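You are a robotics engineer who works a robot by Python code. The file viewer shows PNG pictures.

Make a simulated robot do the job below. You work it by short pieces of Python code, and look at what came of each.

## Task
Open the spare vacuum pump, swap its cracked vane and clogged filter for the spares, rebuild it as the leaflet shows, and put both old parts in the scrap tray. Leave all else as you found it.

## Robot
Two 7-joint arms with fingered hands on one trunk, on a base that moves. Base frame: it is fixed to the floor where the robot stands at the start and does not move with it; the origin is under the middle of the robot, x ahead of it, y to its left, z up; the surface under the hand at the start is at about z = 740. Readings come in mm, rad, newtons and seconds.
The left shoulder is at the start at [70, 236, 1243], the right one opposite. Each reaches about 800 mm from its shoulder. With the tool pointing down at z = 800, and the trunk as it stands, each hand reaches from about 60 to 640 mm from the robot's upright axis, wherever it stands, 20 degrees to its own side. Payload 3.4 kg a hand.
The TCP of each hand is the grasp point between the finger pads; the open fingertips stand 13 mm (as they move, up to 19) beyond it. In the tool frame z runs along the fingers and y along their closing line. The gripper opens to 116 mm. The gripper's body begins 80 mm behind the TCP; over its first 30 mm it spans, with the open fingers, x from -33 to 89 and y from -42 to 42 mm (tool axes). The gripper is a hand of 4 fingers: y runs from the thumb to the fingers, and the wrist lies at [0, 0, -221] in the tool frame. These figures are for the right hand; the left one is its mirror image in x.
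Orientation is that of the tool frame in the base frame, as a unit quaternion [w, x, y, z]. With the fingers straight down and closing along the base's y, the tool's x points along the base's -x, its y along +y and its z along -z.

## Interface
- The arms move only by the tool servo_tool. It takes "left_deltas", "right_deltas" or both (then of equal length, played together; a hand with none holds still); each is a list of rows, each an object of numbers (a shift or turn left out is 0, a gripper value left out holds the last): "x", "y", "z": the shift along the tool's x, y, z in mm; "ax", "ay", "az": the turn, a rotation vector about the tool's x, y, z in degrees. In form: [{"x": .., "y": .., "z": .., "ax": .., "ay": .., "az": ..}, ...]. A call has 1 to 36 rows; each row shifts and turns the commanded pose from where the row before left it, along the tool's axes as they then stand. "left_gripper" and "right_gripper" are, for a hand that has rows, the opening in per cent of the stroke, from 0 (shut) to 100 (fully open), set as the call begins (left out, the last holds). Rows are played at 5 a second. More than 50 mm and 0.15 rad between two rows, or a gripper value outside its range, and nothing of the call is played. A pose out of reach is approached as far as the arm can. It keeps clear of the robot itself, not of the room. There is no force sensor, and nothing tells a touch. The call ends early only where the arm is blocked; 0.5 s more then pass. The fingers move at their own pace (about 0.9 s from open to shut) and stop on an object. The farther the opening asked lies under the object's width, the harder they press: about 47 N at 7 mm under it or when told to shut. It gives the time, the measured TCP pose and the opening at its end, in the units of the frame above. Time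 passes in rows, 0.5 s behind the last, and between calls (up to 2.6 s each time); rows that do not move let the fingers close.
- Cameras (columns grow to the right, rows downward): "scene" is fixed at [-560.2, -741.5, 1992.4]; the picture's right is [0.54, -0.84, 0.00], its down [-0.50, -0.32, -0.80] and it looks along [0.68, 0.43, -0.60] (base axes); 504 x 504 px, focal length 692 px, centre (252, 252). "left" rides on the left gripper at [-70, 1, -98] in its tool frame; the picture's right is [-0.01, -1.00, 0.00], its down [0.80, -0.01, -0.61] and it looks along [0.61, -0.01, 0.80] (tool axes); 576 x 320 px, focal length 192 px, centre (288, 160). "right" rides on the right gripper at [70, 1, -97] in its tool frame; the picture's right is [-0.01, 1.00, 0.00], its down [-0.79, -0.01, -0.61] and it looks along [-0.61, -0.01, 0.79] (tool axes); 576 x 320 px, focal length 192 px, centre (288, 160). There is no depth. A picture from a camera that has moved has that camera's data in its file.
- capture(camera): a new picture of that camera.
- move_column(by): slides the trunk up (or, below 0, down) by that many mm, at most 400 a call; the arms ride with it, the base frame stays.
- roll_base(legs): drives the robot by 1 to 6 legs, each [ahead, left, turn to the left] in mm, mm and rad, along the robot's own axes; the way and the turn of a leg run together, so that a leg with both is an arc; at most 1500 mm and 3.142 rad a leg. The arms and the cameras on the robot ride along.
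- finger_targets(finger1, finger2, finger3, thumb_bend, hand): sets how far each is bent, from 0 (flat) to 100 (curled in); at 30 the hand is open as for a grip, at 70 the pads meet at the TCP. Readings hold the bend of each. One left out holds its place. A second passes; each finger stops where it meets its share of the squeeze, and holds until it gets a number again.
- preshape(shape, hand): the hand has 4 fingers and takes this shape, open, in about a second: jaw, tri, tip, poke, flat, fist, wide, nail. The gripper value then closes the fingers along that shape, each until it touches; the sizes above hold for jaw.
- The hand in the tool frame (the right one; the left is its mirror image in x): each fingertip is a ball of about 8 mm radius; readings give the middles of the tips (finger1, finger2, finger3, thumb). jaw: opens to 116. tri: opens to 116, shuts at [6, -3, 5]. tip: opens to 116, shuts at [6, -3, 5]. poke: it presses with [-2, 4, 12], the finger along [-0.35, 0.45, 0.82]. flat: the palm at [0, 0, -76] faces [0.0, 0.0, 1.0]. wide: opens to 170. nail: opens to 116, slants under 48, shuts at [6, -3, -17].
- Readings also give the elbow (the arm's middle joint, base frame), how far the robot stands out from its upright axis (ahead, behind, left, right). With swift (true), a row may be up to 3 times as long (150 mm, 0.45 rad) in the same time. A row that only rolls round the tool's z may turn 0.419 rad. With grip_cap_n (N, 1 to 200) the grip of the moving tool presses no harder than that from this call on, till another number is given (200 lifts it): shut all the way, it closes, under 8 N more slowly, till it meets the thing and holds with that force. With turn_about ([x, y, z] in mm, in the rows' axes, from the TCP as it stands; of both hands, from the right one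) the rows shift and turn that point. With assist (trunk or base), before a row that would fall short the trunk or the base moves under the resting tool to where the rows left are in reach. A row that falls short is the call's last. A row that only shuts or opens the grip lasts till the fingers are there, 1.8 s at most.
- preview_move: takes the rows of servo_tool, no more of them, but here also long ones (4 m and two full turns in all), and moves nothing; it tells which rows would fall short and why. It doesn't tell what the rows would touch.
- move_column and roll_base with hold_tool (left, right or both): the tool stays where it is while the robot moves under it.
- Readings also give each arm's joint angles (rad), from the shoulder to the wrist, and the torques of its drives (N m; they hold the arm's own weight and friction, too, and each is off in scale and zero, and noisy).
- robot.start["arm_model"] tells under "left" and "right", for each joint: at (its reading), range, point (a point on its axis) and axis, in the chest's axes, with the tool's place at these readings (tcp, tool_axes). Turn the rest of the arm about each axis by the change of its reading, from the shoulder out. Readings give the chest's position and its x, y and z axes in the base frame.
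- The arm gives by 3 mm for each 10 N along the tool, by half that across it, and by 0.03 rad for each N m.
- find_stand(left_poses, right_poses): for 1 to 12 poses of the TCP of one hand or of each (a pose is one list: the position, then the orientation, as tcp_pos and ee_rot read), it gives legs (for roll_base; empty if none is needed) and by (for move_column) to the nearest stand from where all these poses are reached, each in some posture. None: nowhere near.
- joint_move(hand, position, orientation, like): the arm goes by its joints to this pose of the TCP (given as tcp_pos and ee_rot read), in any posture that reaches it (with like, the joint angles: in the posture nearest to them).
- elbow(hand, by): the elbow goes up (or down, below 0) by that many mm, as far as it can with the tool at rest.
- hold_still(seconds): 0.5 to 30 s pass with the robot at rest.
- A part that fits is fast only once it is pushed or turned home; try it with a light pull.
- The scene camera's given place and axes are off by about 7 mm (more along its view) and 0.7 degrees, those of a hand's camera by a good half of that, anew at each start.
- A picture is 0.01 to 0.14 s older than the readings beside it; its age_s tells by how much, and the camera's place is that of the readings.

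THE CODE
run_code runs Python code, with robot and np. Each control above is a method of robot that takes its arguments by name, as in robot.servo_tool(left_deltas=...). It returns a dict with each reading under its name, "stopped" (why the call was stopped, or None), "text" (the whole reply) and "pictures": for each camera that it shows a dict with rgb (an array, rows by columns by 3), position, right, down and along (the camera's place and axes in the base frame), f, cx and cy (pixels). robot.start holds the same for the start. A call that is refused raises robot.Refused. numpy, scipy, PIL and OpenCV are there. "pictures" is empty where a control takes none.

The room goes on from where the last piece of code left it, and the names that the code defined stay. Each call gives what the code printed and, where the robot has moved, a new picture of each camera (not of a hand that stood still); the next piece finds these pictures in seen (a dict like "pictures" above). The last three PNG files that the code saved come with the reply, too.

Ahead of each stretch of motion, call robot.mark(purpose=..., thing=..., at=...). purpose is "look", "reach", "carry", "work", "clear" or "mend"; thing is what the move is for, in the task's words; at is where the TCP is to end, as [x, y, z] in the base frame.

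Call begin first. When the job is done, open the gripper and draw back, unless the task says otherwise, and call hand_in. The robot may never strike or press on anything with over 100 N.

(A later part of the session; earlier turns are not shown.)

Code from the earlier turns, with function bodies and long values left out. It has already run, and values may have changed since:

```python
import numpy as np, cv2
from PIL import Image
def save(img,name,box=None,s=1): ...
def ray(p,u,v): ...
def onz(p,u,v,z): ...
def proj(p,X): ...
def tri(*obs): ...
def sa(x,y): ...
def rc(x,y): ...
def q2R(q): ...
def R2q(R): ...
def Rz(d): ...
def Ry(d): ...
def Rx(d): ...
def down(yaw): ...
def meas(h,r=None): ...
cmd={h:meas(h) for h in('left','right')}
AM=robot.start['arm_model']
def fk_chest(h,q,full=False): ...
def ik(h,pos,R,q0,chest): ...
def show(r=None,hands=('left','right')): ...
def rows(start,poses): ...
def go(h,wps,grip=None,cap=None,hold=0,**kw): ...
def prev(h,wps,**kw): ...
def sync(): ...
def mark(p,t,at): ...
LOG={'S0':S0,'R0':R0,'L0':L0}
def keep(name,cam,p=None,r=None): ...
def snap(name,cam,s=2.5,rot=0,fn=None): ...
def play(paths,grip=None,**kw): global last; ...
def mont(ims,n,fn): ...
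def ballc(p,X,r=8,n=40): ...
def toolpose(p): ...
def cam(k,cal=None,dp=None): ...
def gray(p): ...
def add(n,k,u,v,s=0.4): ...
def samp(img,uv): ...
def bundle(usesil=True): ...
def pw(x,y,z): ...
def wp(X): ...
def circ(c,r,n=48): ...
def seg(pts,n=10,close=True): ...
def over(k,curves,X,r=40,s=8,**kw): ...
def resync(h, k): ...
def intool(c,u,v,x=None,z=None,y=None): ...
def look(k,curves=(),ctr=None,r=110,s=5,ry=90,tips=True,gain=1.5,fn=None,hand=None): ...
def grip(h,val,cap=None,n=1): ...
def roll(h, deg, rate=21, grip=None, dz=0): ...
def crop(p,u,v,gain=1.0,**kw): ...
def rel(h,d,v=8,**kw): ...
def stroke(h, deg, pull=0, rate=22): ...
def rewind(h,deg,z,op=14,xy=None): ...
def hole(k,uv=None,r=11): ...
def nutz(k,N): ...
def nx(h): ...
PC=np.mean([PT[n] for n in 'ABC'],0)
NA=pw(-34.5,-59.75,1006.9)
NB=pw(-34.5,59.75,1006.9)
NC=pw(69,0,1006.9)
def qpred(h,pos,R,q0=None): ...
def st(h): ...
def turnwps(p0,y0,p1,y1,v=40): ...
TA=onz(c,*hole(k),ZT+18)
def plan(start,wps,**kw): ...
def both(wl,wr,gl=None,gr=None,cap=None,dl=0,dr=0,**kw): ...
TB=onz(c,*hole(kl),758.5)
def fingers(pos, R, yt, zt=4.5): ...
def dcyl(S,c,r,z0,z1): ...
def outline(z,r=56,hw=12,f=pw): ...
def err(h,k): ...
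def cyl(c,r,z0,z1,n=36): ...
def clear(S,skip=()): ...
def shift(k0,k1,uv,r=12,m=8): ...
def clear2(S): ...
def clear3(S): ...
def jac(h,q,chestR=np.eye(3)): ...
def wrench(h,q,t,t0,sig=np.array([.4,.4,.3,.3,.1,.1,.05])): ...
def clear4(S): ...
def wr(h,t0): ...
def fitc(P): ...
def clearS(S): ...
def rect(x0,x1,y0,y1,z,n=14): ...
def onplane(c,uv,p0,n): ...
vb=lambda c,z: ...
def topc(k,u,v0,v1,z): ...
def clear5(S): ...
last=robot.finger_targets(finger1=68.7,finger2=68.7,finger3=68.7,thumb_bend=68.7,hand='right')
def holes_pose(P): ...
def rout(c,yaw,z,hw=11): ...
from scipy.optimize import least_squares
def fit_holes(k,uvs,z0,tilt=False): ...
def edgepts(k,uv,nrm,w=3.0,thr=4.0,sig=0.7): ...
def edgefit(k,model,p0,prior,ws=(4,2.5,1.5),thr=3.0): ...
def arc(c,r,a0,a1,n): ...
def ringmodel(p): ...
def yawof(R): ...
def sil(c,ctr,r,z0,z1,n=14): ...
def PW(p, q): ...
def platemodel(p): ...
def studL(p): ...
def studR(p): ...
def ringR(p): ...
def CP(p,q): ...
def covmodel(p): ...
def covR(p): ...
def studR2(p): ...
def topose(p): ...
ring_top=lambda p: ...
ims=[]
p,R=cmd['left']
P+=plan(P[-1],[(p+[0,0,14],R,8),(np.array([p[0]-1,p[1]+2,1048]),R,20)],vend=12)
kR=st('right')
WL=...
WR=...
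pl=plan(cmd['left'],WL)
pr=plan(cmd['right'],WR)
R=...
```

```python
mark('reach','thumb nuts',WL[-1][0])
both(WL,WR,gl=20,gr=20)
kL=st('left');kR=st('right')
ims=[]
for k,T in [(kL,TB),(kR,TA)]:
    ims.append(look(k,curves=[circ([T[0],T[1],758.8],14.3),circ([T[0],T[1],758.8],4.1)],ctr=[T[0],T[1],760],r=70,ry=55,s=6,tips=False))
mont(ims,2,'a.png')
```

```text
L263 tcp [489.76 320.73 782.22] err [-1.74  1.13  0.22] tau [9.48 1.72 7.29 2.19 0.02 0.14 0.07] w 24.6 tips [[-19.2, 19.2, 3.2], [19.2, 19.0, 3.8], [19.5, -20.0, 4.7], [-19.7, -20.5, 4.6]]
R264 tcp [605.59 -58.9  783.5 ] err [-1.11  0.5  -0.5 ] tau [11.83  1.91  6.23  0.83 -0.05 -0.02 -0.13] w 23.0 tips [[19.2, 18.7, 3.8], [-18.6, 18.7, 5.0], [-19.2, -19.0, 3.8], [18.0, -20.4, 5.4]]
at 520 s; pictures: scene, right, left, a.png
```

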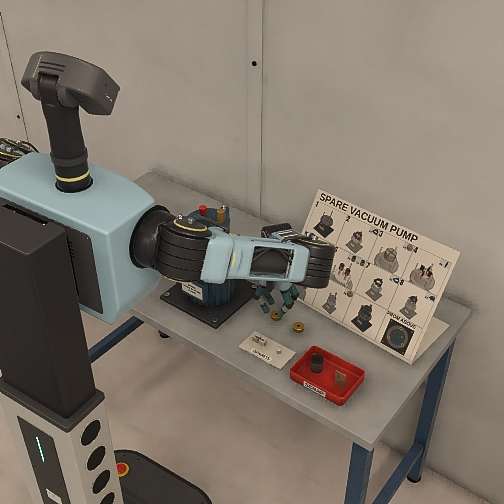

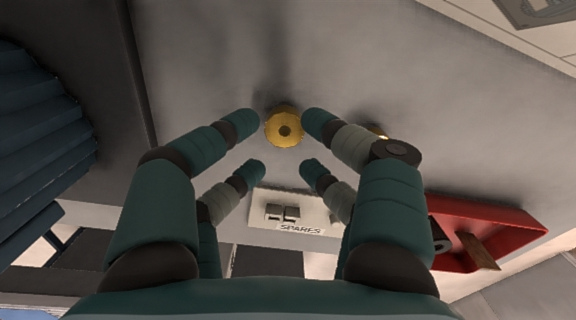

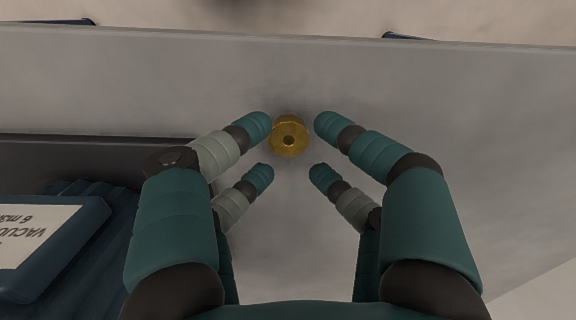

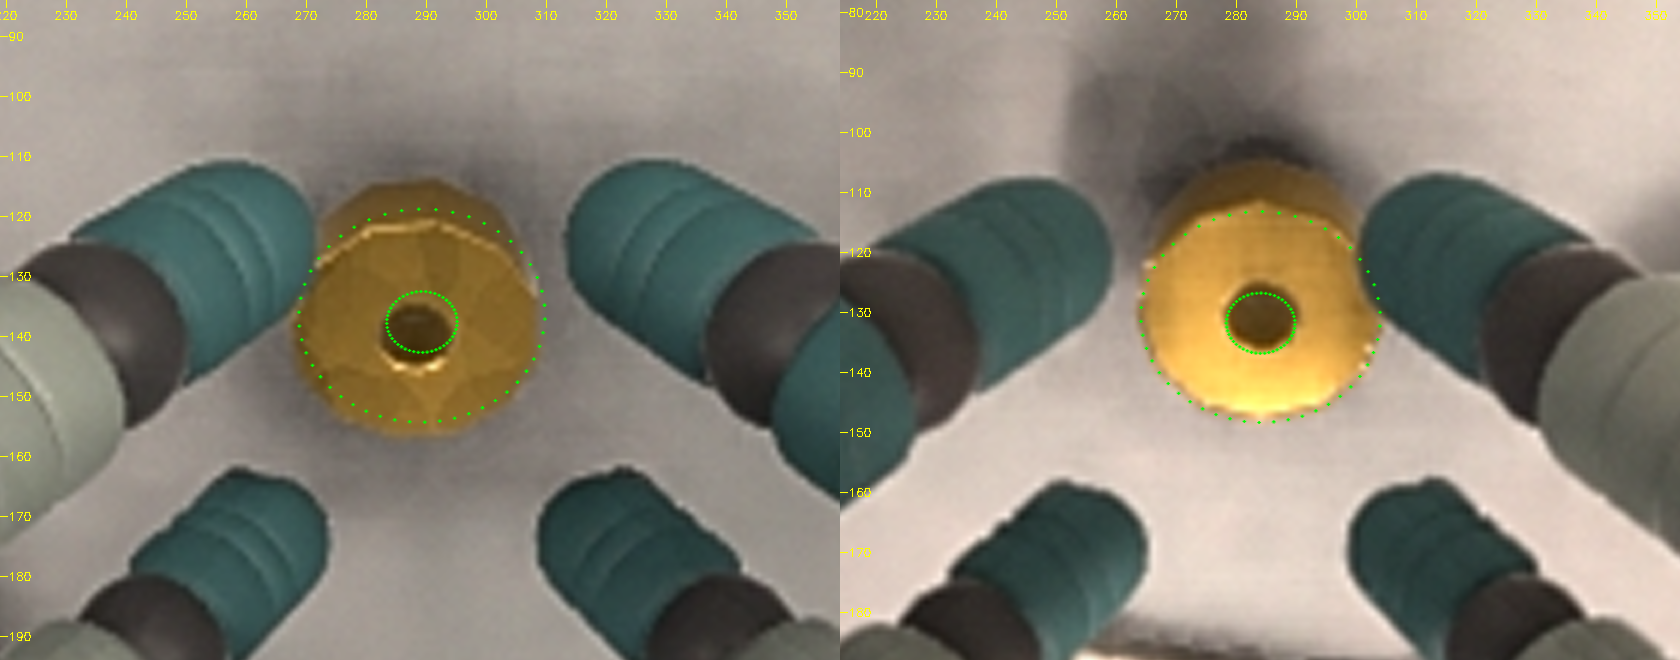

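```python
def intool(k,uv,x=0.):
    c=cam(k);d=c['right']*(uv[0]-c['cx'])/c['f']+c['down']*(uv[1]-c['cy'])/c['f']+c['along']
    o=c['R'].T@(c['position']-c['tcp']);d=c['R'].T@d;return o+d*(x-o[0])/d[0]
for k in ['R26','R28','R33','R56','R57','L41','L42','L43','L47']:
    uv=hole(k);print(k,uv.round(1),intool(k,uv).round(1),cam(k)['tcp'].round(1))
for k,uv in [(kL,(288.5,140)),(kR,(284.3,131))]:
    uv=hole(k,uv,r=9);P=onz(cam(k),*uv,758.8);print(k,uv.round(1),P.round(1),(P-cam(k)['tcp']).round(1),np.round(cam(k)['R'][:,2],3))
```

```text
R26 [280.9 151.1] [ 0.  -0.2  0.9] [ 552.3   82.6 1015.9]
R28 [281.1 151.3] [ 0.  -0.1  0.7] [605.3 -59.8 768.8]
R33 [281.1 151.3] [ 0.  -0.1  0.6] [606.3 -61.3 758.2]
R56 [278.9 153.4] [ 0.  -1.3 -1.5] [ 600.3 -132.2  757.3]
R57 [279.1 154.8] [ 0.  -1.2 -3.1] [ 599.9 -131.1  756.7]
L41 [292.2 156.9] [ 0.  -0.8 -0.4] [ 559.4  202.3 1009.7]
L42 [291.4 157.4] [ 0.  -0.3 -0.9] [ 560.2  203.  1013.7]
L43 [291.6 157.5] [ 0.  -0.4 -1. ] [490.9 319.  756.5]
L47 [294.4 159.8] [ 0.  -2.  -3.2] [490.9 318.1 754.8]
L263 [288.1 139.7] [492.3 319.2 758.8] [  2.5  -1.5 -23.4] [-0.01 -0.   -1.  ]
R264 [284.4 130.4] [607.1 -60.5 758.8] [  1.5  -1.6 -24.7] [-0.   -0.01 -1.  ]
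at 520 s; pictures: none, as the robot has not moved
```

```python
pl=cmd['left'][0]+[2.2,-1.4,-24];pr=cmd['right'][0]+[1.2,-1.5,-25]
mark('reach','thumb nuts',pl)
both([(pl,cmd['left'][1],10)],[(pr,cmd['right'][1],10)],vend=4)
k1=st('left');k2=st('right')
for k in (k1,k2):
    uv=hole(k);print(k,uv.round(1),intool(k,uv).round(1))
mont([look(k,ctr=cam(k)['tcp'],r=70,ry=55,s=6,tips=False) for k in (k1,k2)],2,'a.png')
```

```text
L265 tcp [491.83 318.23 759.1 ] err [-1.87  0.03  1.1 ] tau [ 8.48  1.24  6.88  1.71 -0.07 -0.06  0.08] w 24.6 tips [[-19.2, 19.2, 3.2], [19.2, 19.0, 3.8], [19.5, -20.0, 4.7], [-19.7, -20.5, 4.6]]
R266 tcp [607.28 -61.4  757.6 ] err [-0.62 -0.5  -1.4 ] tau [11.41  2.3   5.76  0.99 -0.1  -0.07 -0.08] w 23.0 tips [[19.2, 18.7, 3.8], [-18.6, 18.7, 5.0], [-19.2, -19.0, 3.8], [18.0, -20.4, 5.4]]
L265 [292.2 155.2] [ 0.  -0.8  1.3]
R266 [280.4 152.7] [ 0.  -0.4 -0.9]
at 521 s; pictures: scene, right, left, a.png
```

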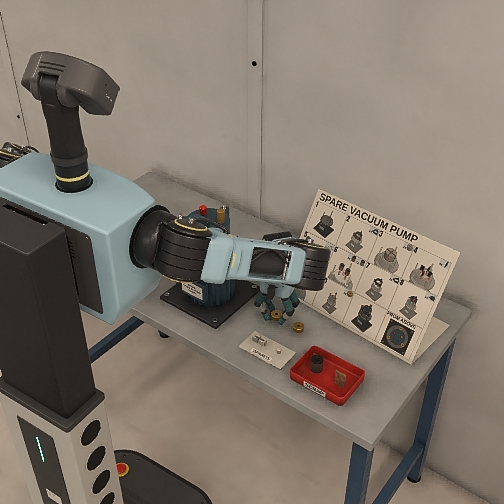

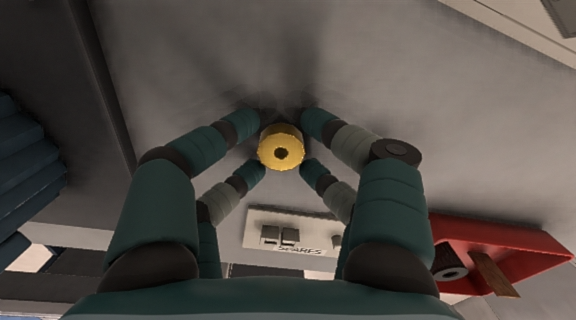

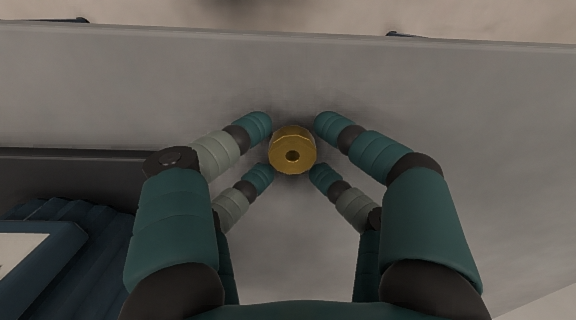

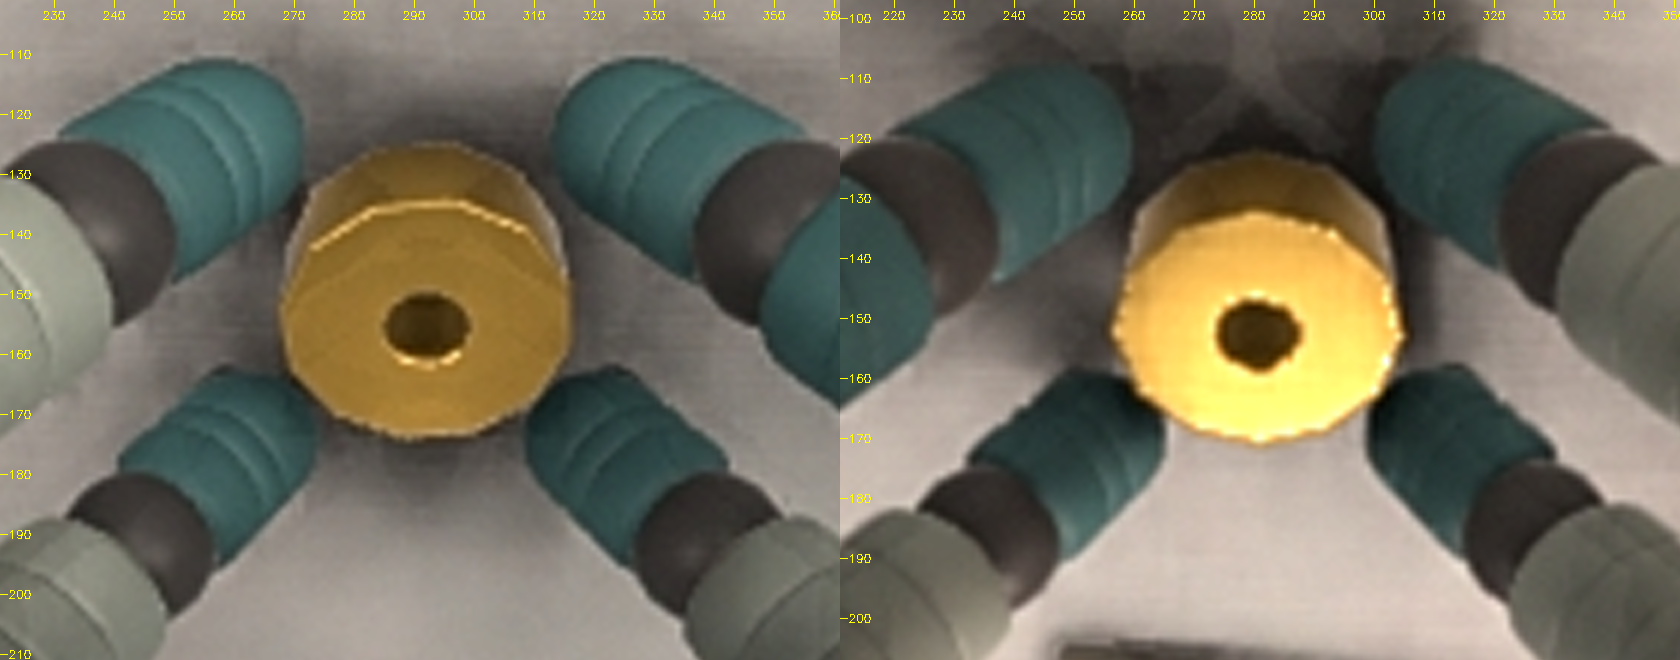

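```python
pl=cmd['left'][0]+[0,0,-1.5]
play({'left':[(pl,cmd['left'][1])]*7,'right':[cmd['right']]*7},{'left':0,'right':0},grip_cap_n=8)
k1=st('left');k2=st('right')
for k in (k1,k2):
    uv=hole(k);print(k,uv.round(1),intool(k,uv).round(1))
mont([look(k,ctr=cam(k)['tcp'],r=70,ry=55,s=6,tips=False) for k in (k1,k2)],2,'a.png')
```

```text
L267 tcp [490.69 319.05 757.21] err [-3.01  0.85  0.71] tau [ 9.    1.04  7.08  2.35  0.03 -0.02  0.04] w 1.7 tips [[-18.8, 8.9, 4.3], [18.9, 7.6, 4.4], [19.0, -8.7, 3.4], [-19.1, -6.1, 4.0]]
R268 tcp [607.39 -61.41 757.41] err [-0.51 -0.51 -1.59] tau [12.21  2.16  6.16  1.14 -0.05 -0.01 -0.14] w 3.1 tips [[19.4, 5.5, 3.9], [-18.6, 8.0, 3.8], [-19.2, -9.7, 4.3], [19.5, -7.2, 4.4]]
L267 [292.6 157.2] [ 0.  -1.  -0.7]
R268 [279.2 153.2] [ 0.  -1.1 -1.4]
at 523 s; pictures: scene, right, left, a.png
```

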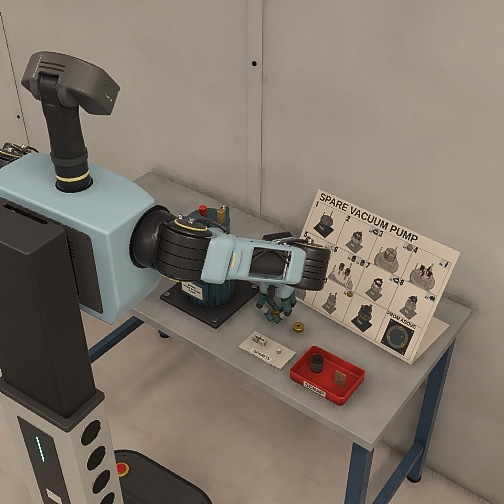

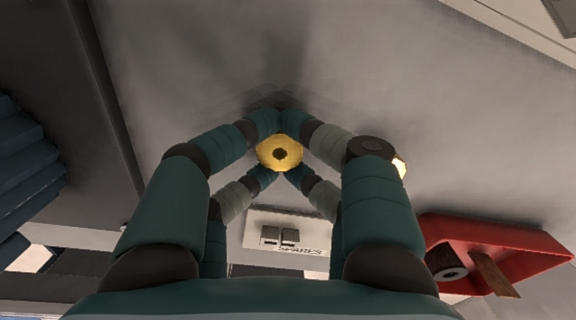

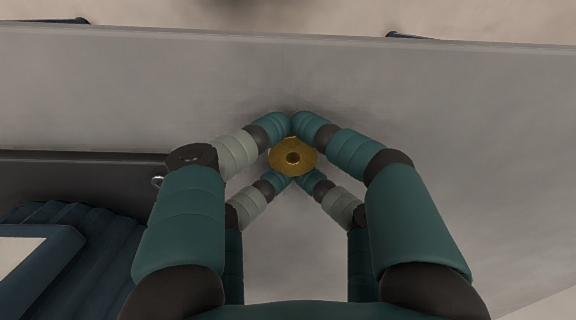

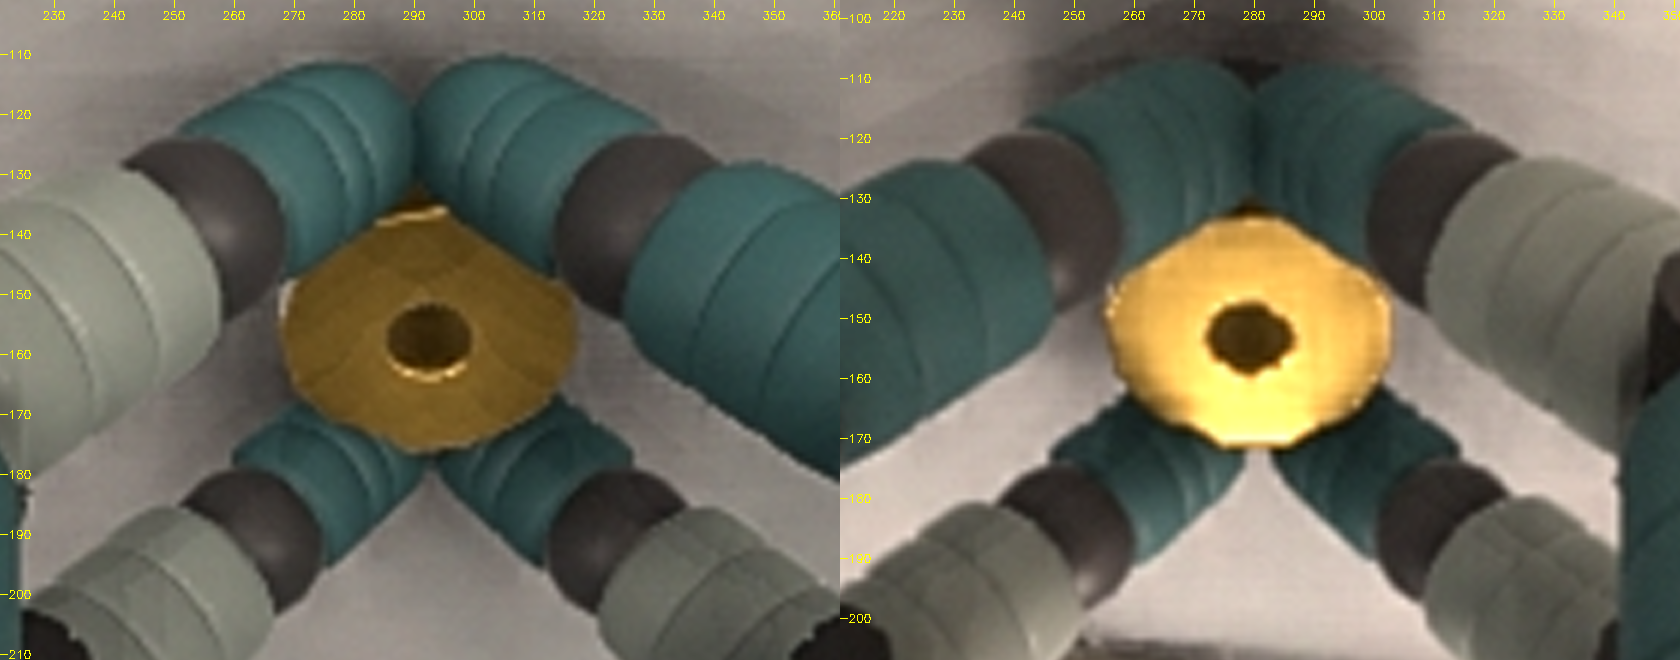

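```python
def yawof(R): return np.degrees(np.arctan2(-R[1,0],-R[0,0]))%360
for k in ['R6','R7','R10','R21','R23','R24','R25','R26','L34','L36','L37','L38','L39','L40','L41','L42','R44']+[k for k in LOG if k[0]=='R' and k[1:].isdigit() and 45<=int(k[1:])<=55]:
    c=cam(k);print(k,c['tcp'].round(1),round(yawof(c['R']),1),end=' | ')
print()
p=cmd['right'][0]
WR=[(p+[0,0,14],down(190),10),(np.array([605,-58,900.]),down(235),40),(np.array([596,-35,1045.]),down(285),40),(np.array([556,74,1052.]),down(326),30),(np.array([552.5,84.3,1040.]),down(330),12),(np.array([552.5,84.3,1030.]),down(330),8)]
p=cmd['left'][0]
WL=[(p+[0,0,14],down(178),10),(np.array([495,318,940.]),down(179),30),(np.array([515,312,1045.]),down(180),30)]
print(len(plan(cmd['left'],WL)),len(plan(cmd['right'],WR)))
prev('left',WL);prev('right',WR)
print(qpred('right',WR[-1][0],WR[-1][1],q0=[1.3,1,-1.3,1.9,-1.4,1.4,-2.9]))
```

```text
R6 [ 551.9   83.9 1034.9] 0.0 | R7 [ 551.    83.2 1008.3] 0.0 | R10 [ 551.6   83.7 1008.4] 90.2 | R21 [ 552.2   83.5 1011. ] 325.0 | R23 [ 551.6   83.  1011. ] 165.1 | R24 [ 552.2   83.9 1011.3] 330.1 | R25 [ 551.5   83.1 1012. ] 359.7 | R26 [ 552.3   82.6 1015.9] 330.1 | L34 [ 560.1  202.4 1041.3] 222.1 | L36 [ 559.5  202.5 1007.6] 212.2 | L37 [ 559.1  201.4 1006. ] 212.2 | L38 [ 559.5  202.7 1006.8] 182.1 | L39 [ 559.9  202.  1008. ] 182.1 | L40 [ 559.5  202.1 1009.5] 182.3 | L41 [ 559.4  202.3 1009.7] 182.0 | L42 [ 560.2  203.  1013.7] 182.2 | R44 [ 659.5  135.3 1042.1] 347.9 | R46 [ 659.   135.5 1005.9] 342.8 | R49 [ 659.1  136.  1007. ] 342.9 | R50 [ 659.5  136.4 1007.6] 312.7 | R51 [ 659.7  136.7 1009.3] 312.9 | R52 [ 659.8  136.9 1009.8] 313.1 | R53 [ 658.9  135.5 1009.6] 312.6 | R54 [ 659.8  136.6 1014.3] 303.0 | 
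12 24
every row is in reach
left fingertips at the last pose, as now bent (base frame): [[495.0, 305.0, 1041.0], [533.0, 307.0, 1041.0], [533.0, 323.0, 1041.0], [495.0, 320.0, 1041.0]]
every row is in reach
right fingertips at the last pose, as now bent (base frame): [[538.0, 98.0, 1025.0], [572.0, 81.0, 1025.0], [563.0, 65.0, 1025.0], [532.0, 87.0, 1025.0]]
(array([ 1.51,  0.46, -1.48,  1.79, -1.61,  1.65, -2.86]), np.float64(0.0))
at 523 s; pictures: scene
```

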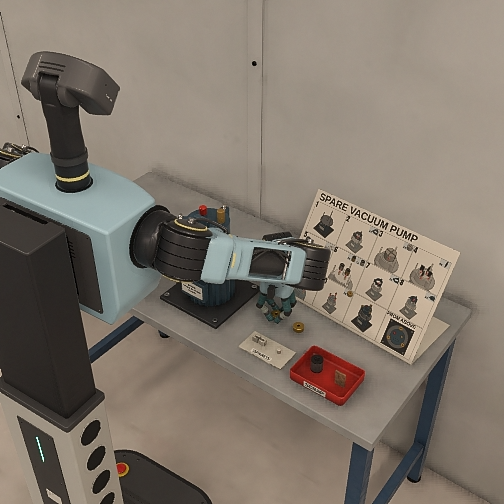

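```python
mark('carry','thumb nut',WR[-1][0])
both(WL,WR,vend=4)
k1=st('left');k2=st('right')
for k in (k1,k2):
    uv=hole(k);print(k,uv.round(1),intool(k,uv).round(1))
def studs(z0=989,z1=1002): return sum([cyl(np.array(N),4,z0,z1) for N in (NA,NB,NC)],[])
a=look(k2,curves=studs(),r=160,ry=130,s=3,tips=False);b=look('R26',curves=studs(),r=160,ry=130,s=3,tips=False)
mont([a,b],2,'a.png')
```

```text
L269 tcp [ 514.28  314.82 1044.74] err [-0.72  2.82 -0.26] tau [ 9.82 -0.37  8.3  -0.3   0.04  0.02 -0.01] w 2.2 tips [[-18.7, 8.3, 4.1], [19.1, 4.6, 3.1], [18.6, -7.8, 3.2], [-20.0, -4.6, 2.3]]
R270 tcp [ 551.68   83.76 1029.12] err [-0.82 -0.54 -0.88] tau [12.23  0.89  7.54 -0.51  0.03  0.   -0.15] w 2.4 tips [[19.4, 5.5, 3.9], [-18.6, 8.0, 3.8], [-19.0, -9.1, 3.1], [19.4, -6.0, 4.1]]
L269 [293.4 157.7] [ 0.  -1.5 -1.2]
R270 [279.2 152.9] [ 0.  -1.2 -1. ]
at 529 s; pictures: scene, right, left, a.png
```

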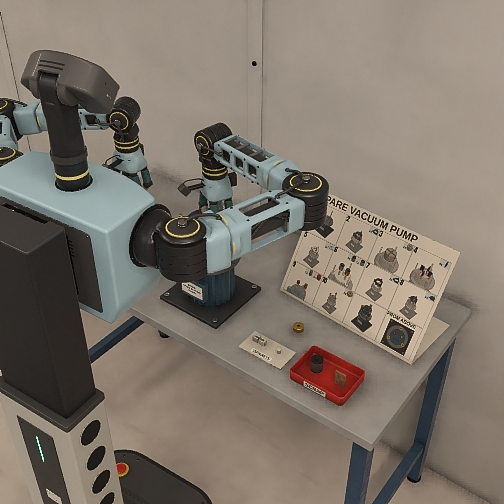

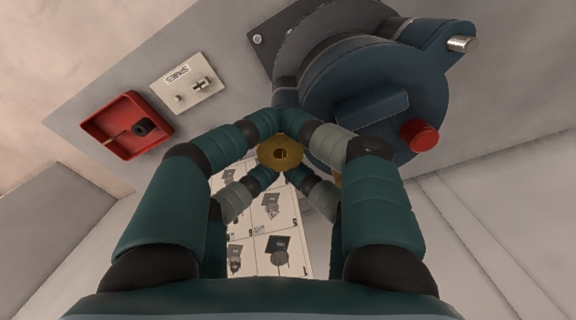

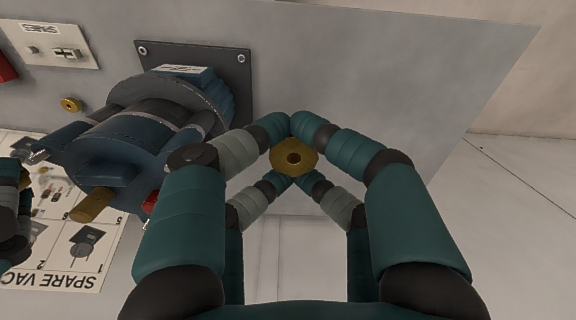

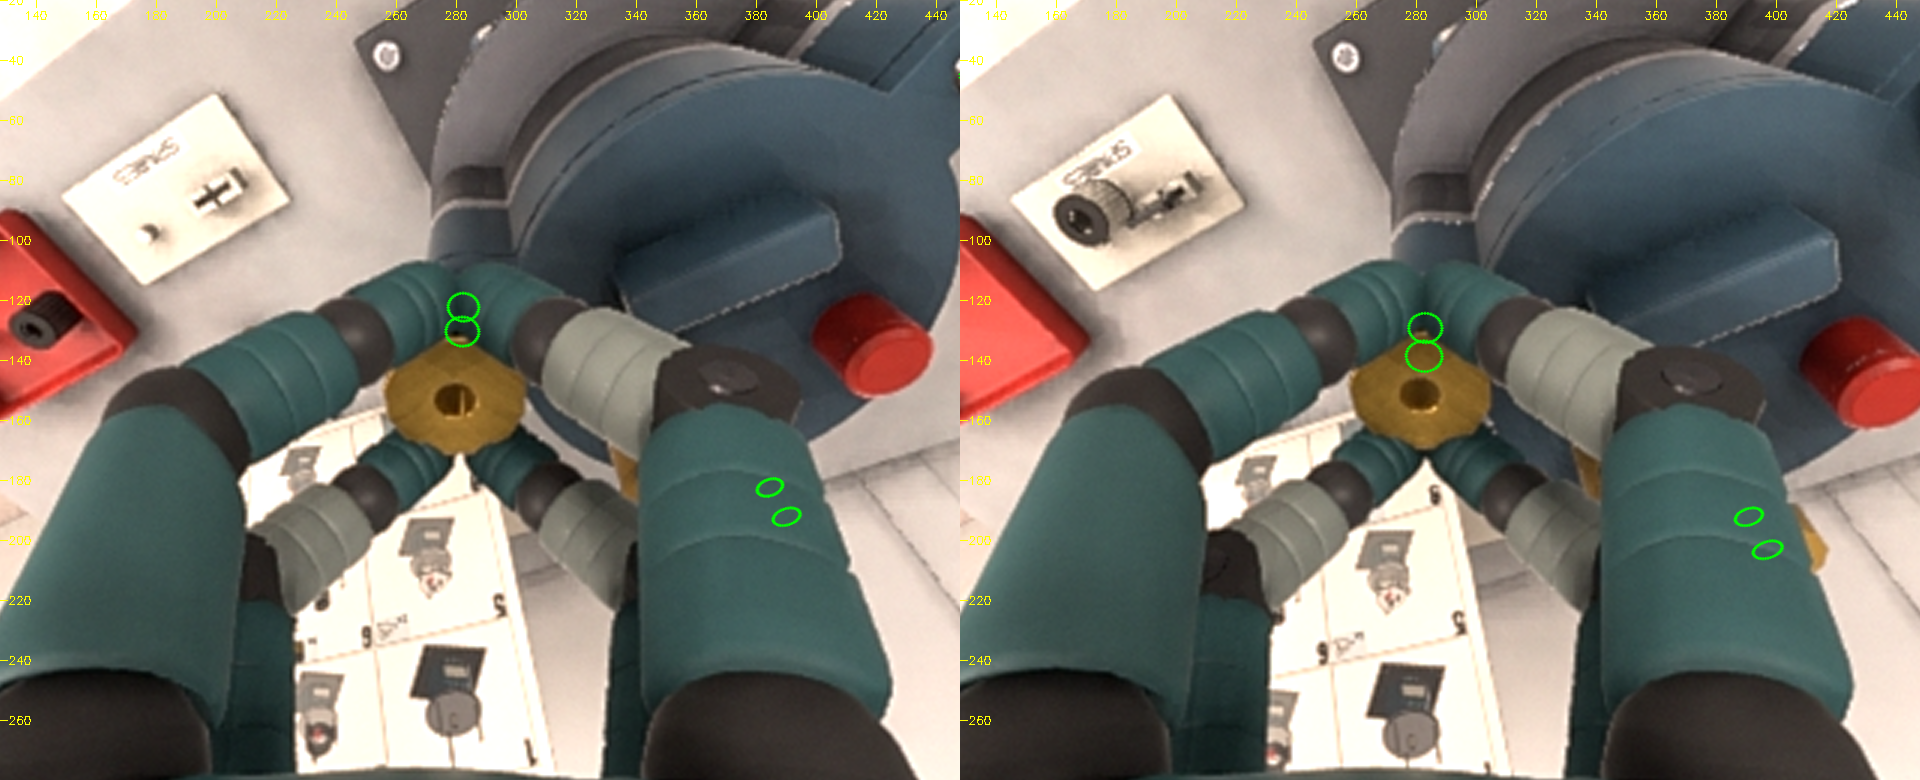

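```python
def warpmatch(c0,c1,g0,g1,uv,z,r=10,m=5,up=4):
    # patch round uv of picture 0, lying on the level z, looked for in picture 1
    P=onz(c0,uv[0],uv[1],z);q=proj(c1,P)
    sq=np.array([[-1,-1],[1,-1],[1,1],[-1,1]])*8.
    A=np.array([q+s for s in sq]);B=np.array([proj(c0,onz(c1,a[0],a[1],z)) for a in A])
    H=cv2.getPerspectiveTransform(A.astype(np.float32),B.astype(np.float32))
    t=np.arange(-r*up,r*up+1)/up;X,Y=np.meshgrid(q[0]+t,q[1]+t)
    W=cv2.perspectiveTransform(np.dstack([X,Y]).astype(np.float32),H)
    T=cv2.remap(g0,W[...,0],W[...,1],cv2.INTER_CUBIC)
    t=np.arange(-(r+m)*up,(r+m)*up+1)/up;X,Y=np.meshgrid(q[0]+t,q[1]+t)
    I=cv2.remap(g1,X.astype(np.float32),Y.astype(np.float32),cv2.INTER_CUBIC)
    sc=cv2.matchTemplate(I,T,cv2.TM_CCOEFF_NORMED);y,x=np.unravel_index(sc.argmax(),sc.shape)
    return P,q+np.array([x,y])/up-m,sc.max(),np.array([x,y])/up-m
def register(k0,k1,feats,verbose=True):
    c0,c1=cam(k0),cam(k1);g0,g1=[np.float32(c['rgb']) for c in (c0,c1)]
    M=[warpmatch(c0,c1,g0,g1,f[:2],f[2],r=f[3] if len(f)>3 else 9) for f in feats]
    if verbose:
        for f,m in zip(feats,M): print(f,round(float(m[2]),2),m[3])
    M=[m for m in M if m[2]>0.75]
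    Pts=np.array([m[0] for m in M]);U=np.array([m[1] for m in M])
    f=lambda d: np.r_[((proj(cam(k1,dp=d),Pts)-U)/0.35).ravel(),d[:3]/2.5,d[3:]/6]
    s=least_squares(f,np.zeros(6),loss='soft_l1');print('dp',s.x.round(2),'res',(s.fun[:2*len(M)]*.35).round(1))
    return s.x
def nutaxis(k,dp=None):
    c=cam(k,dp=dp);t=intool(k,hole(k));return c['tcp']+c['R']@t
FA_=[(257,39,752,8),(198,52,742,8),(222,88,742,8),(170,113,742,7),(408,90,1000,8),(421,111,1009,7),(438,147,1007,12),(295,92,940,7),(172,133,770,8),(438,62,989,9),(287,184,800,7)]
dp=register('R26',k2,FA_[:-1])
n0=nutaxis('R26');n1=nutaxis(k2,dp);print(n0.round(2),n1.round(2),(n0-n1).round(2))
```

```text
(257, 39, 752, 8) 0.97 [ 0.25 -0.75]
(198, 52, 742, 8) 0.98 [ 0.   -0.75]
(222, 88, 742, 8) 0.92 [ 0.25 -0.75]
(170, 113, 742, 7) 0.99 [-0.25 -0.75]
(408, 90, 1000, 8) 0.77 [2.5 0.5]
(421, 111, 1009, 7) 0.97 [ 0.75 -0.5 ]
(438, 147, 1007, 12) 0.92 [ 0.25 -0.25]
(295, 92, 940, 7) 0.92 [-0.25 -1.25]
(172, 133, 770, 8) 0.99 [-0.5  -0.75]
(438, 62, 989, 9) 0.39 [5. 1.]
dp [ 0.39 -0.48 -0.05 -0.83 -0.5   3.94] res [-0.   0.  -0.  -0.2 -0.3  0.1 -0.  -0.1 -1.7 -1.   0.   0.1  0.2  0.1  0.6  0.6  0.2 -0. ]
[ 552.16   82.45 1014.99] [ 551.49   82.28 1030.1 ] [  0.66   0.18 -15.12]
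at 529 s; pictures: none, as the robot has not moved
```

```python
p,R=cmd['right'];xyA=p[:2]+[0.7,0.2]
mark('carry','thumb nut',[*xyA,1011])
go('right',[(np.r_[xyA,1024],R,4),(np.r_[xyA,1016.5],R,2.5)],v0=4,vend=2)
k3=st('right');uv=hole(k3);print(uv.round(1),intool(k3,uv).round(1))
dp=register('R26',k3,FA_[:-2],False);print((nutaxis('R26')-nutaxis(k3,dp)).round(2))
mont([look(k,ctr=cam(k)['tcp'],r=70,ry=55,s=6,tips=False) for k in (k3,'R26')],2,'a.png')
```

```text
R271 tcp [ 551.49   83.65 1015.29] err [-1.71 -0.85 -1.21] tau [11.49  1.37  6.93  0.12  0.02  0.13 -0.12] w 2.4 tips [[19.4, 5.5, 3.9], [-18.6, 8.0, 3.8], [-19.0, -9.1, 3.1], [19.4, -6.0, 4.1]]
[279.3 153.1] [ 0.  -1.1 -1.2]
dp [ 0.65 -0.24 -0.07 -2.33 -0.46  1.3 ] res [ 0.2 -0.1  0.  -0.1 -0.2  0.  -0.  -0.3 -2.  -1.4  0.   0.2  0.2  0.   0.5  0.7 -0.1  0.5]
[ 0.58  0.   -1.47]
at 530 s; pictures: scene, right, a.png
```

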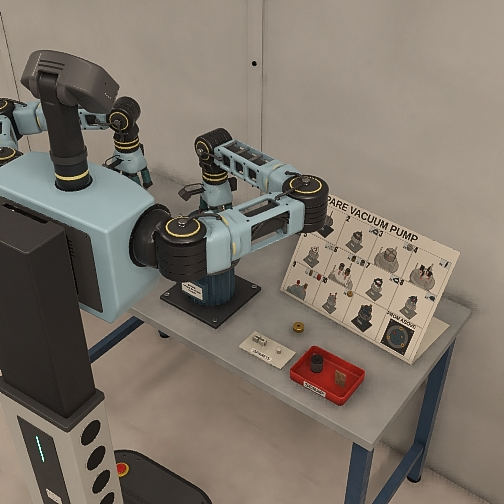

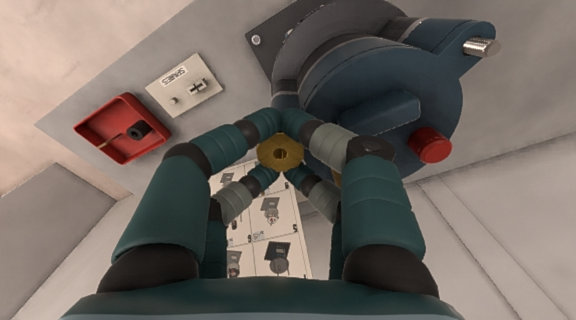

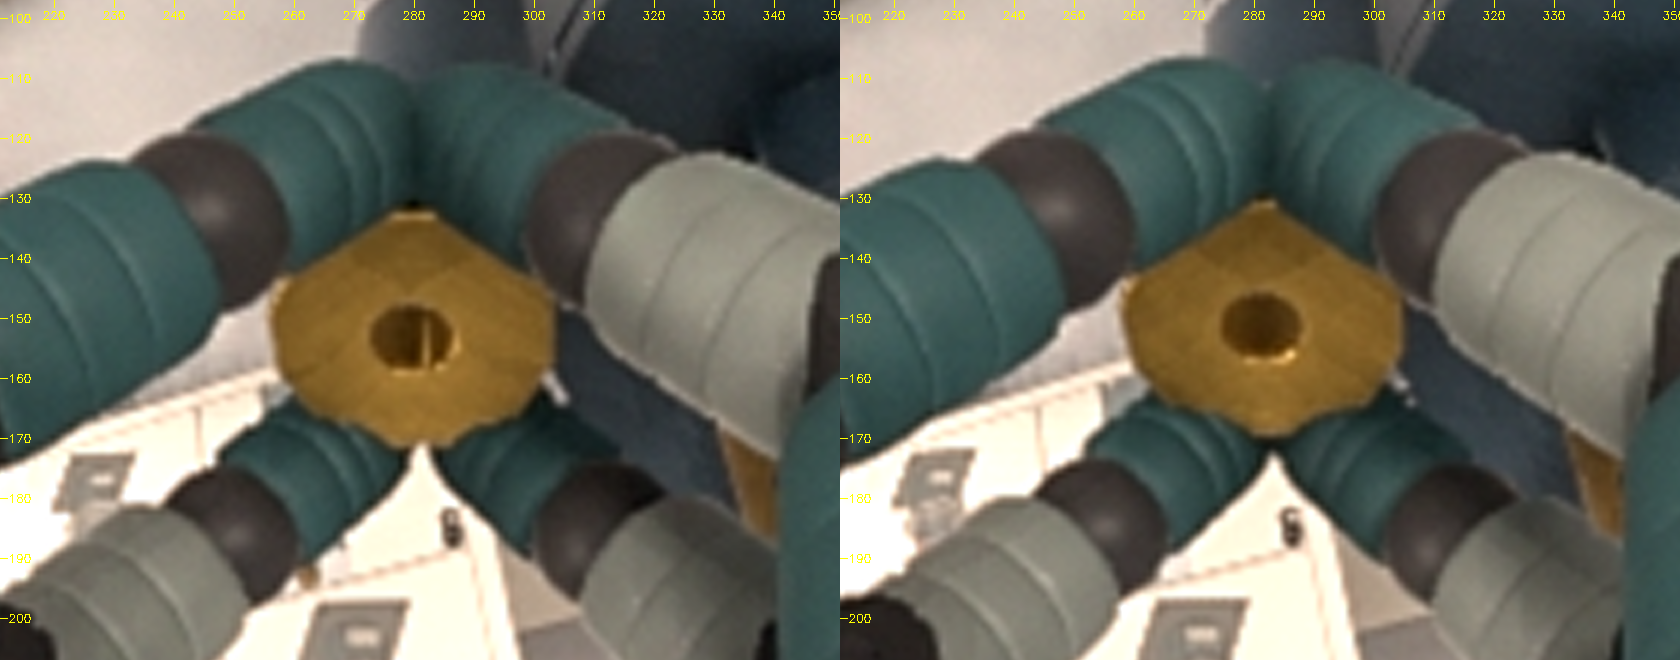

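```python
p,R=cmd['right'];tauA=np.array(last['right_joint torques'])
go('right',[(np.array([553.2,84.2,1009.9]),R,2.5)],v0=3,vend=1.5)
k4=st('right');uv=hole(k4);print(uv.round(1),intool(k4,uv).round(1),wr('right',tauA))
dp=register('R26',k4,FA_[:-2],False);n4=nutaxis(k4,dp);print(n4.round(2))
dp=register('R26','R24',FA_[:-2],False);print('free at',nutaxis('R24',dp).round(2))
mont([look(k,ctr=cam(k)['tcp'],r=70,ry=55,s=6,tips=False) for k in (k4,'R24')],2,'a.png')
```

```text
R272 tcp [ 550.8    84.26 1010.72] err [-2.4   0.06  0.82] tau [10.21  1.76  5.39 -0.41 -0.17  0.63 -0.11] w 2.4 tips [[19.4, 5.5, 3.9], [-18.6, 8.0, 3.8], [-19.0, -9.1, 3.1], [19.2, -6.6, 4.2]]
[279.8 153. ] [ 0.  -0.8 -1.2] [-0.38  1.89  3.6   0.07 -0.01  0.01]
dp [ 1.2  -0.5   0.05 -1.42 -0.84  0.89] res [ 0.2 -0.  -0.  -0.2 -0.2  0.  -0.  -0.2 -2.6 -1.7 -0.1  0.2  0.4  0.   0.6  0.7 -0.   0.4]
[ 551.61   83.09 1011.94]
dp [ 0.12 -1.28 -0.22 -1.05 -0.49 -0.78] res [-0.1 -0.   0.1 -0.2  0.1  0.1  0.1 -0.1  0.1  0.  -0.1 -0.1 -0.   0.1  0.   0.1 -0.1  0.2]
free at [ 552.24   82.87 1010.41]
at 531 s; pictures: scene, right, a.png
```

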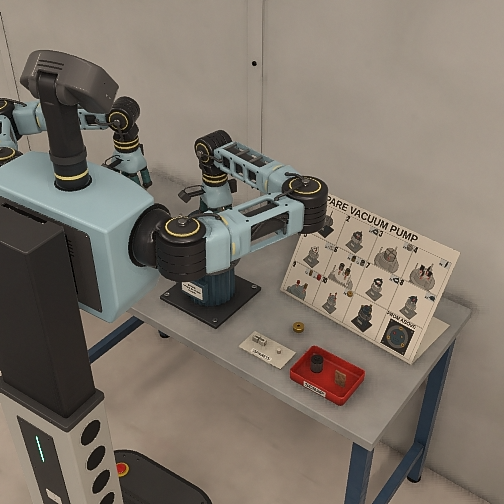

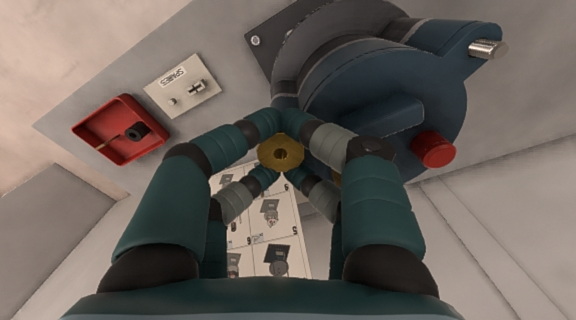

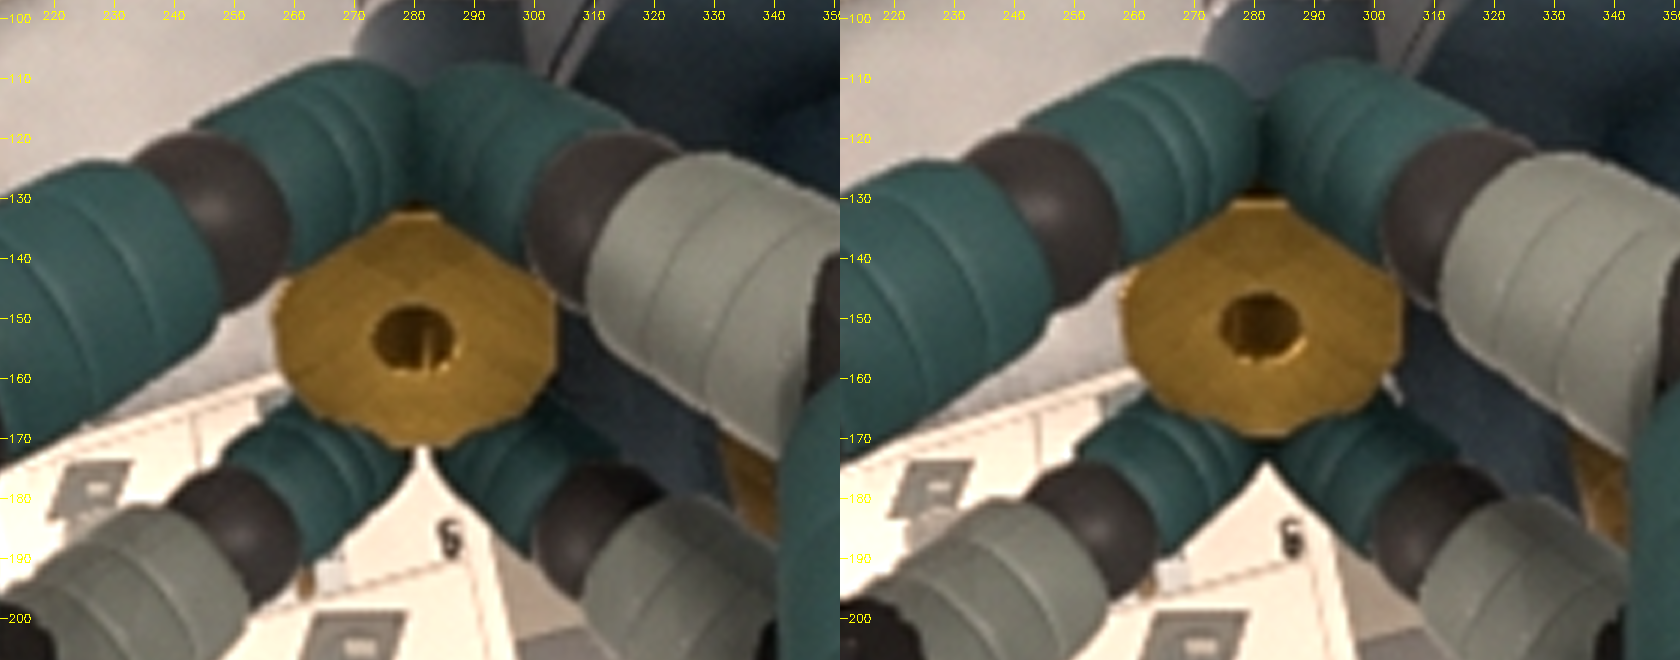

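```python
mark('work','thumb nut',[552.5,84,1007])
stroke('right',-330)
k5=st('right');uv=hole(k5);print(uv.round(1),intool(k5,uv).round(1),wr('right',tauA))
mont([look(k,ctr=cam(k)['tcp'],r=160,ry=130,s=3,tips=False) for k in (k5,'R25')],2,'a.png')
```

```text
R273 tcp [ 551.67   84.68 1010.12] err [-1.53  0.48  0.22] tau [11.5   1.73  6.66 -0.87 -0.53  0.45 -0.1 ] w 2.5 tips [[19.4, 5.5, 3.9], [-18.6, 8.0, 3.8], [-19.0, -8.4, 2.7], [19.2, -6.6, 4.2]]
[279.9 153.2] [ 0.  -0.7 -1.4] [-2.09  1.3   0.86  0.1  -0.01  0.02]
at 535 s; pictures: scene, right, a.png
```

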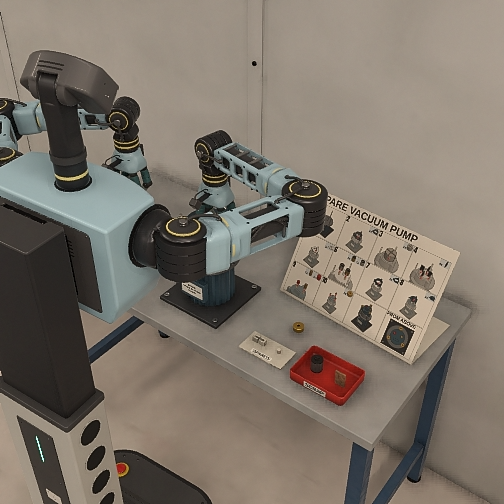

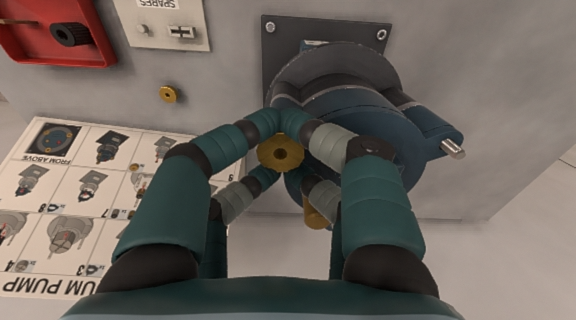

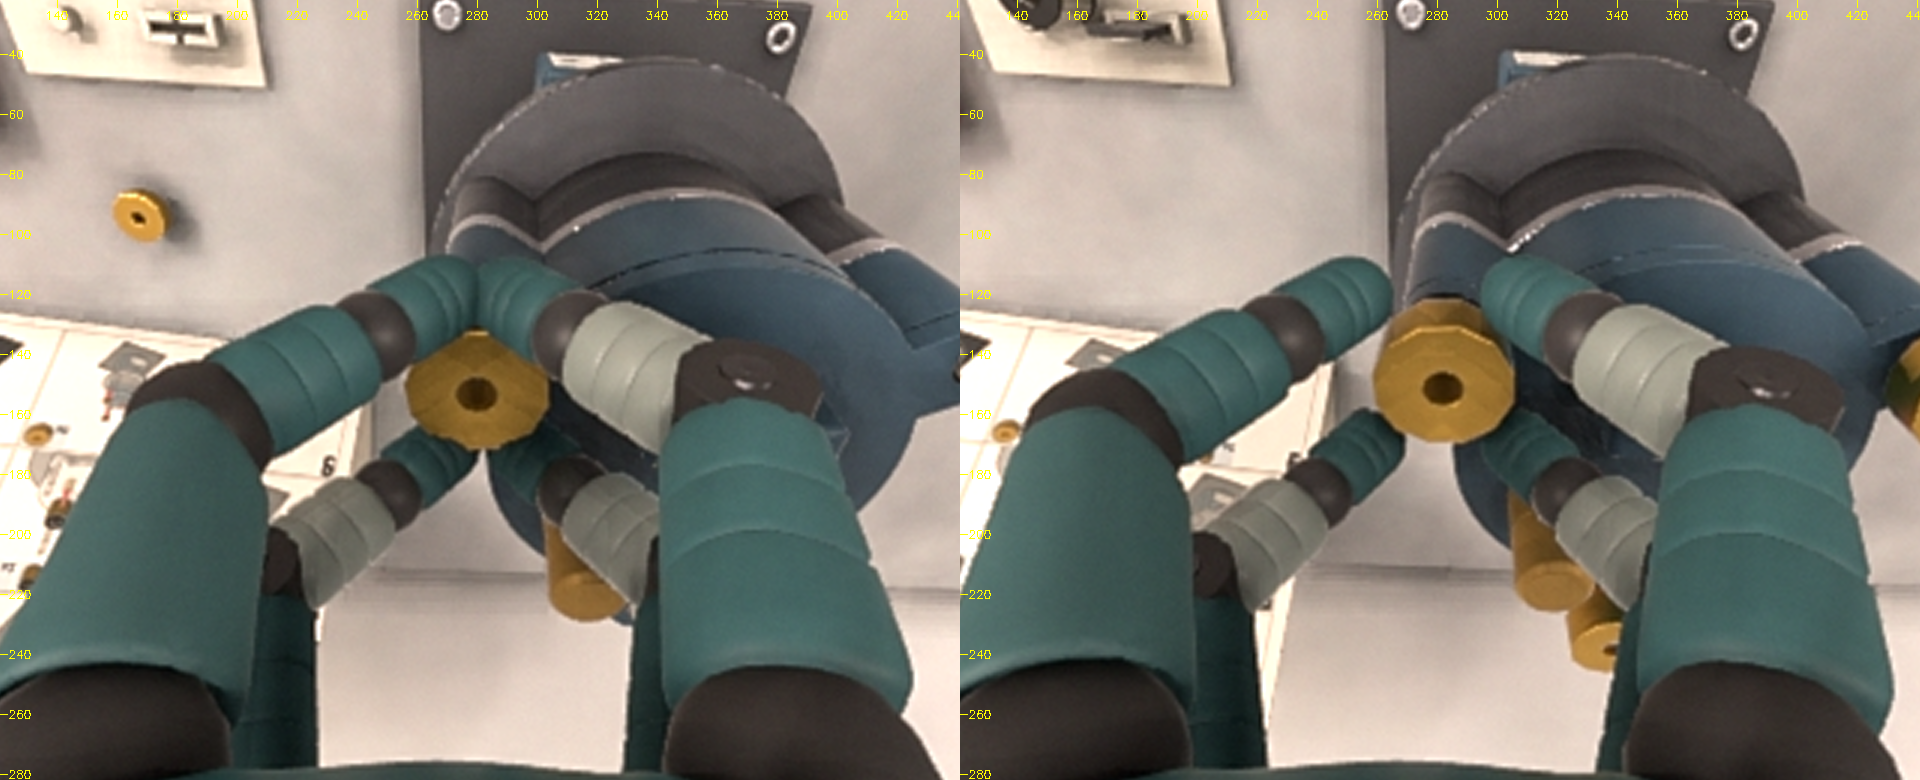

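```python
xyA=np.array([553.0,83.9])
rewind('right',330,1010.3,xy=xyA)
k6=st('right');uv=hole(k6);dp=register('R26',k6,FA_[:-2],False);print('open',uv.round(1),intool(k6,uv).round(1),nutaxis(k6,dp).round(2))
def nuttop(k,xy,dp=None):
    # height at which the sight line to the hole passes the stud's axis
    c=cam(k,dp=dp);uv=hole(k);d=c['right']*(uv[0]-c['cx'])/c['f']+c['down']*(uv[1]-c['cy'])/c['f']+c['along']
    t=(np.array(xy)-c['position'][:2])@d[:2]/(d[:2]@d[:2]);return c['position']+t*d
for k in ['R24',k4,k6]:
    print(k,nuttop(k,[552.2,82.7],register('R26',k,FA_[:-2],False)).round(2))
look(k6,ctr=cam(k6)['tcp'],r=70,ry=55,s=6,tips=False,fn='a.png');
```

```text
R274 tcp [ 551.78   82.82 1008.6 ] err [-1.22 -1.08 -1.7 ] tau [11.54  0.24  7.25 -0.53  0.    0.07 -0.17] w 17.1 tips [[18.7, 15.8, 5.0], [-18.3, 16.4, 4.5], [-19.0, -16.3, 4.1], [17.8, -15.9, 4.3]]
dp [-0.08  0.06  0.55 -1.76  1.91  2.87] res [ 0.   0.1  0.1 -0.2 -0.4 -0.2 -0.4 -0.4 -1.4 -0.9 -0.1  0.3  0.6 -0.   0.5  0.5  0.3  1.1]
open [281.5 153.3] [ 0.   0.2 -1.5] [ 551.8    83.07 1010.63]
dp [ 0.12 -1.28 -0.22 -1.05 -0.49 -0.78] res [-0.1 -0.   0.1 -0.2  0.1  0.1  0.1 -0.1  0.1  0.  -0.1 -0.1 -0.   0.1  0.   0.1 -0.1  0.2]
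R24 [ 552.29   82.84 1010.31]
dp [ 1.2  -0.5   0.05 -1.42 -0.84  0.89] res [ 0.2 -0.  -0.  -0.2 -0.2  0.  -0.  -0.2 -2.6 -1.7 -0.1  0.2  0.4  0.   0.6  0.7 -0.   0.4]
R272 [ 552.19   82.69 1010.96]
dp [-0.08  0.06  0.55 -1.76  1.91  2.87] res [ 0.   0.1  0.1 -0.2 -0.4 -0.2 -0.4 -0.4 -1.4 -0.9 -0.1  0.3  0.6 -0.   0.5  0.5  0.3  1.1]
R274 [ 552.25   82.77 1009.89]
at 540 s; pictures: scene, right, a.png
```

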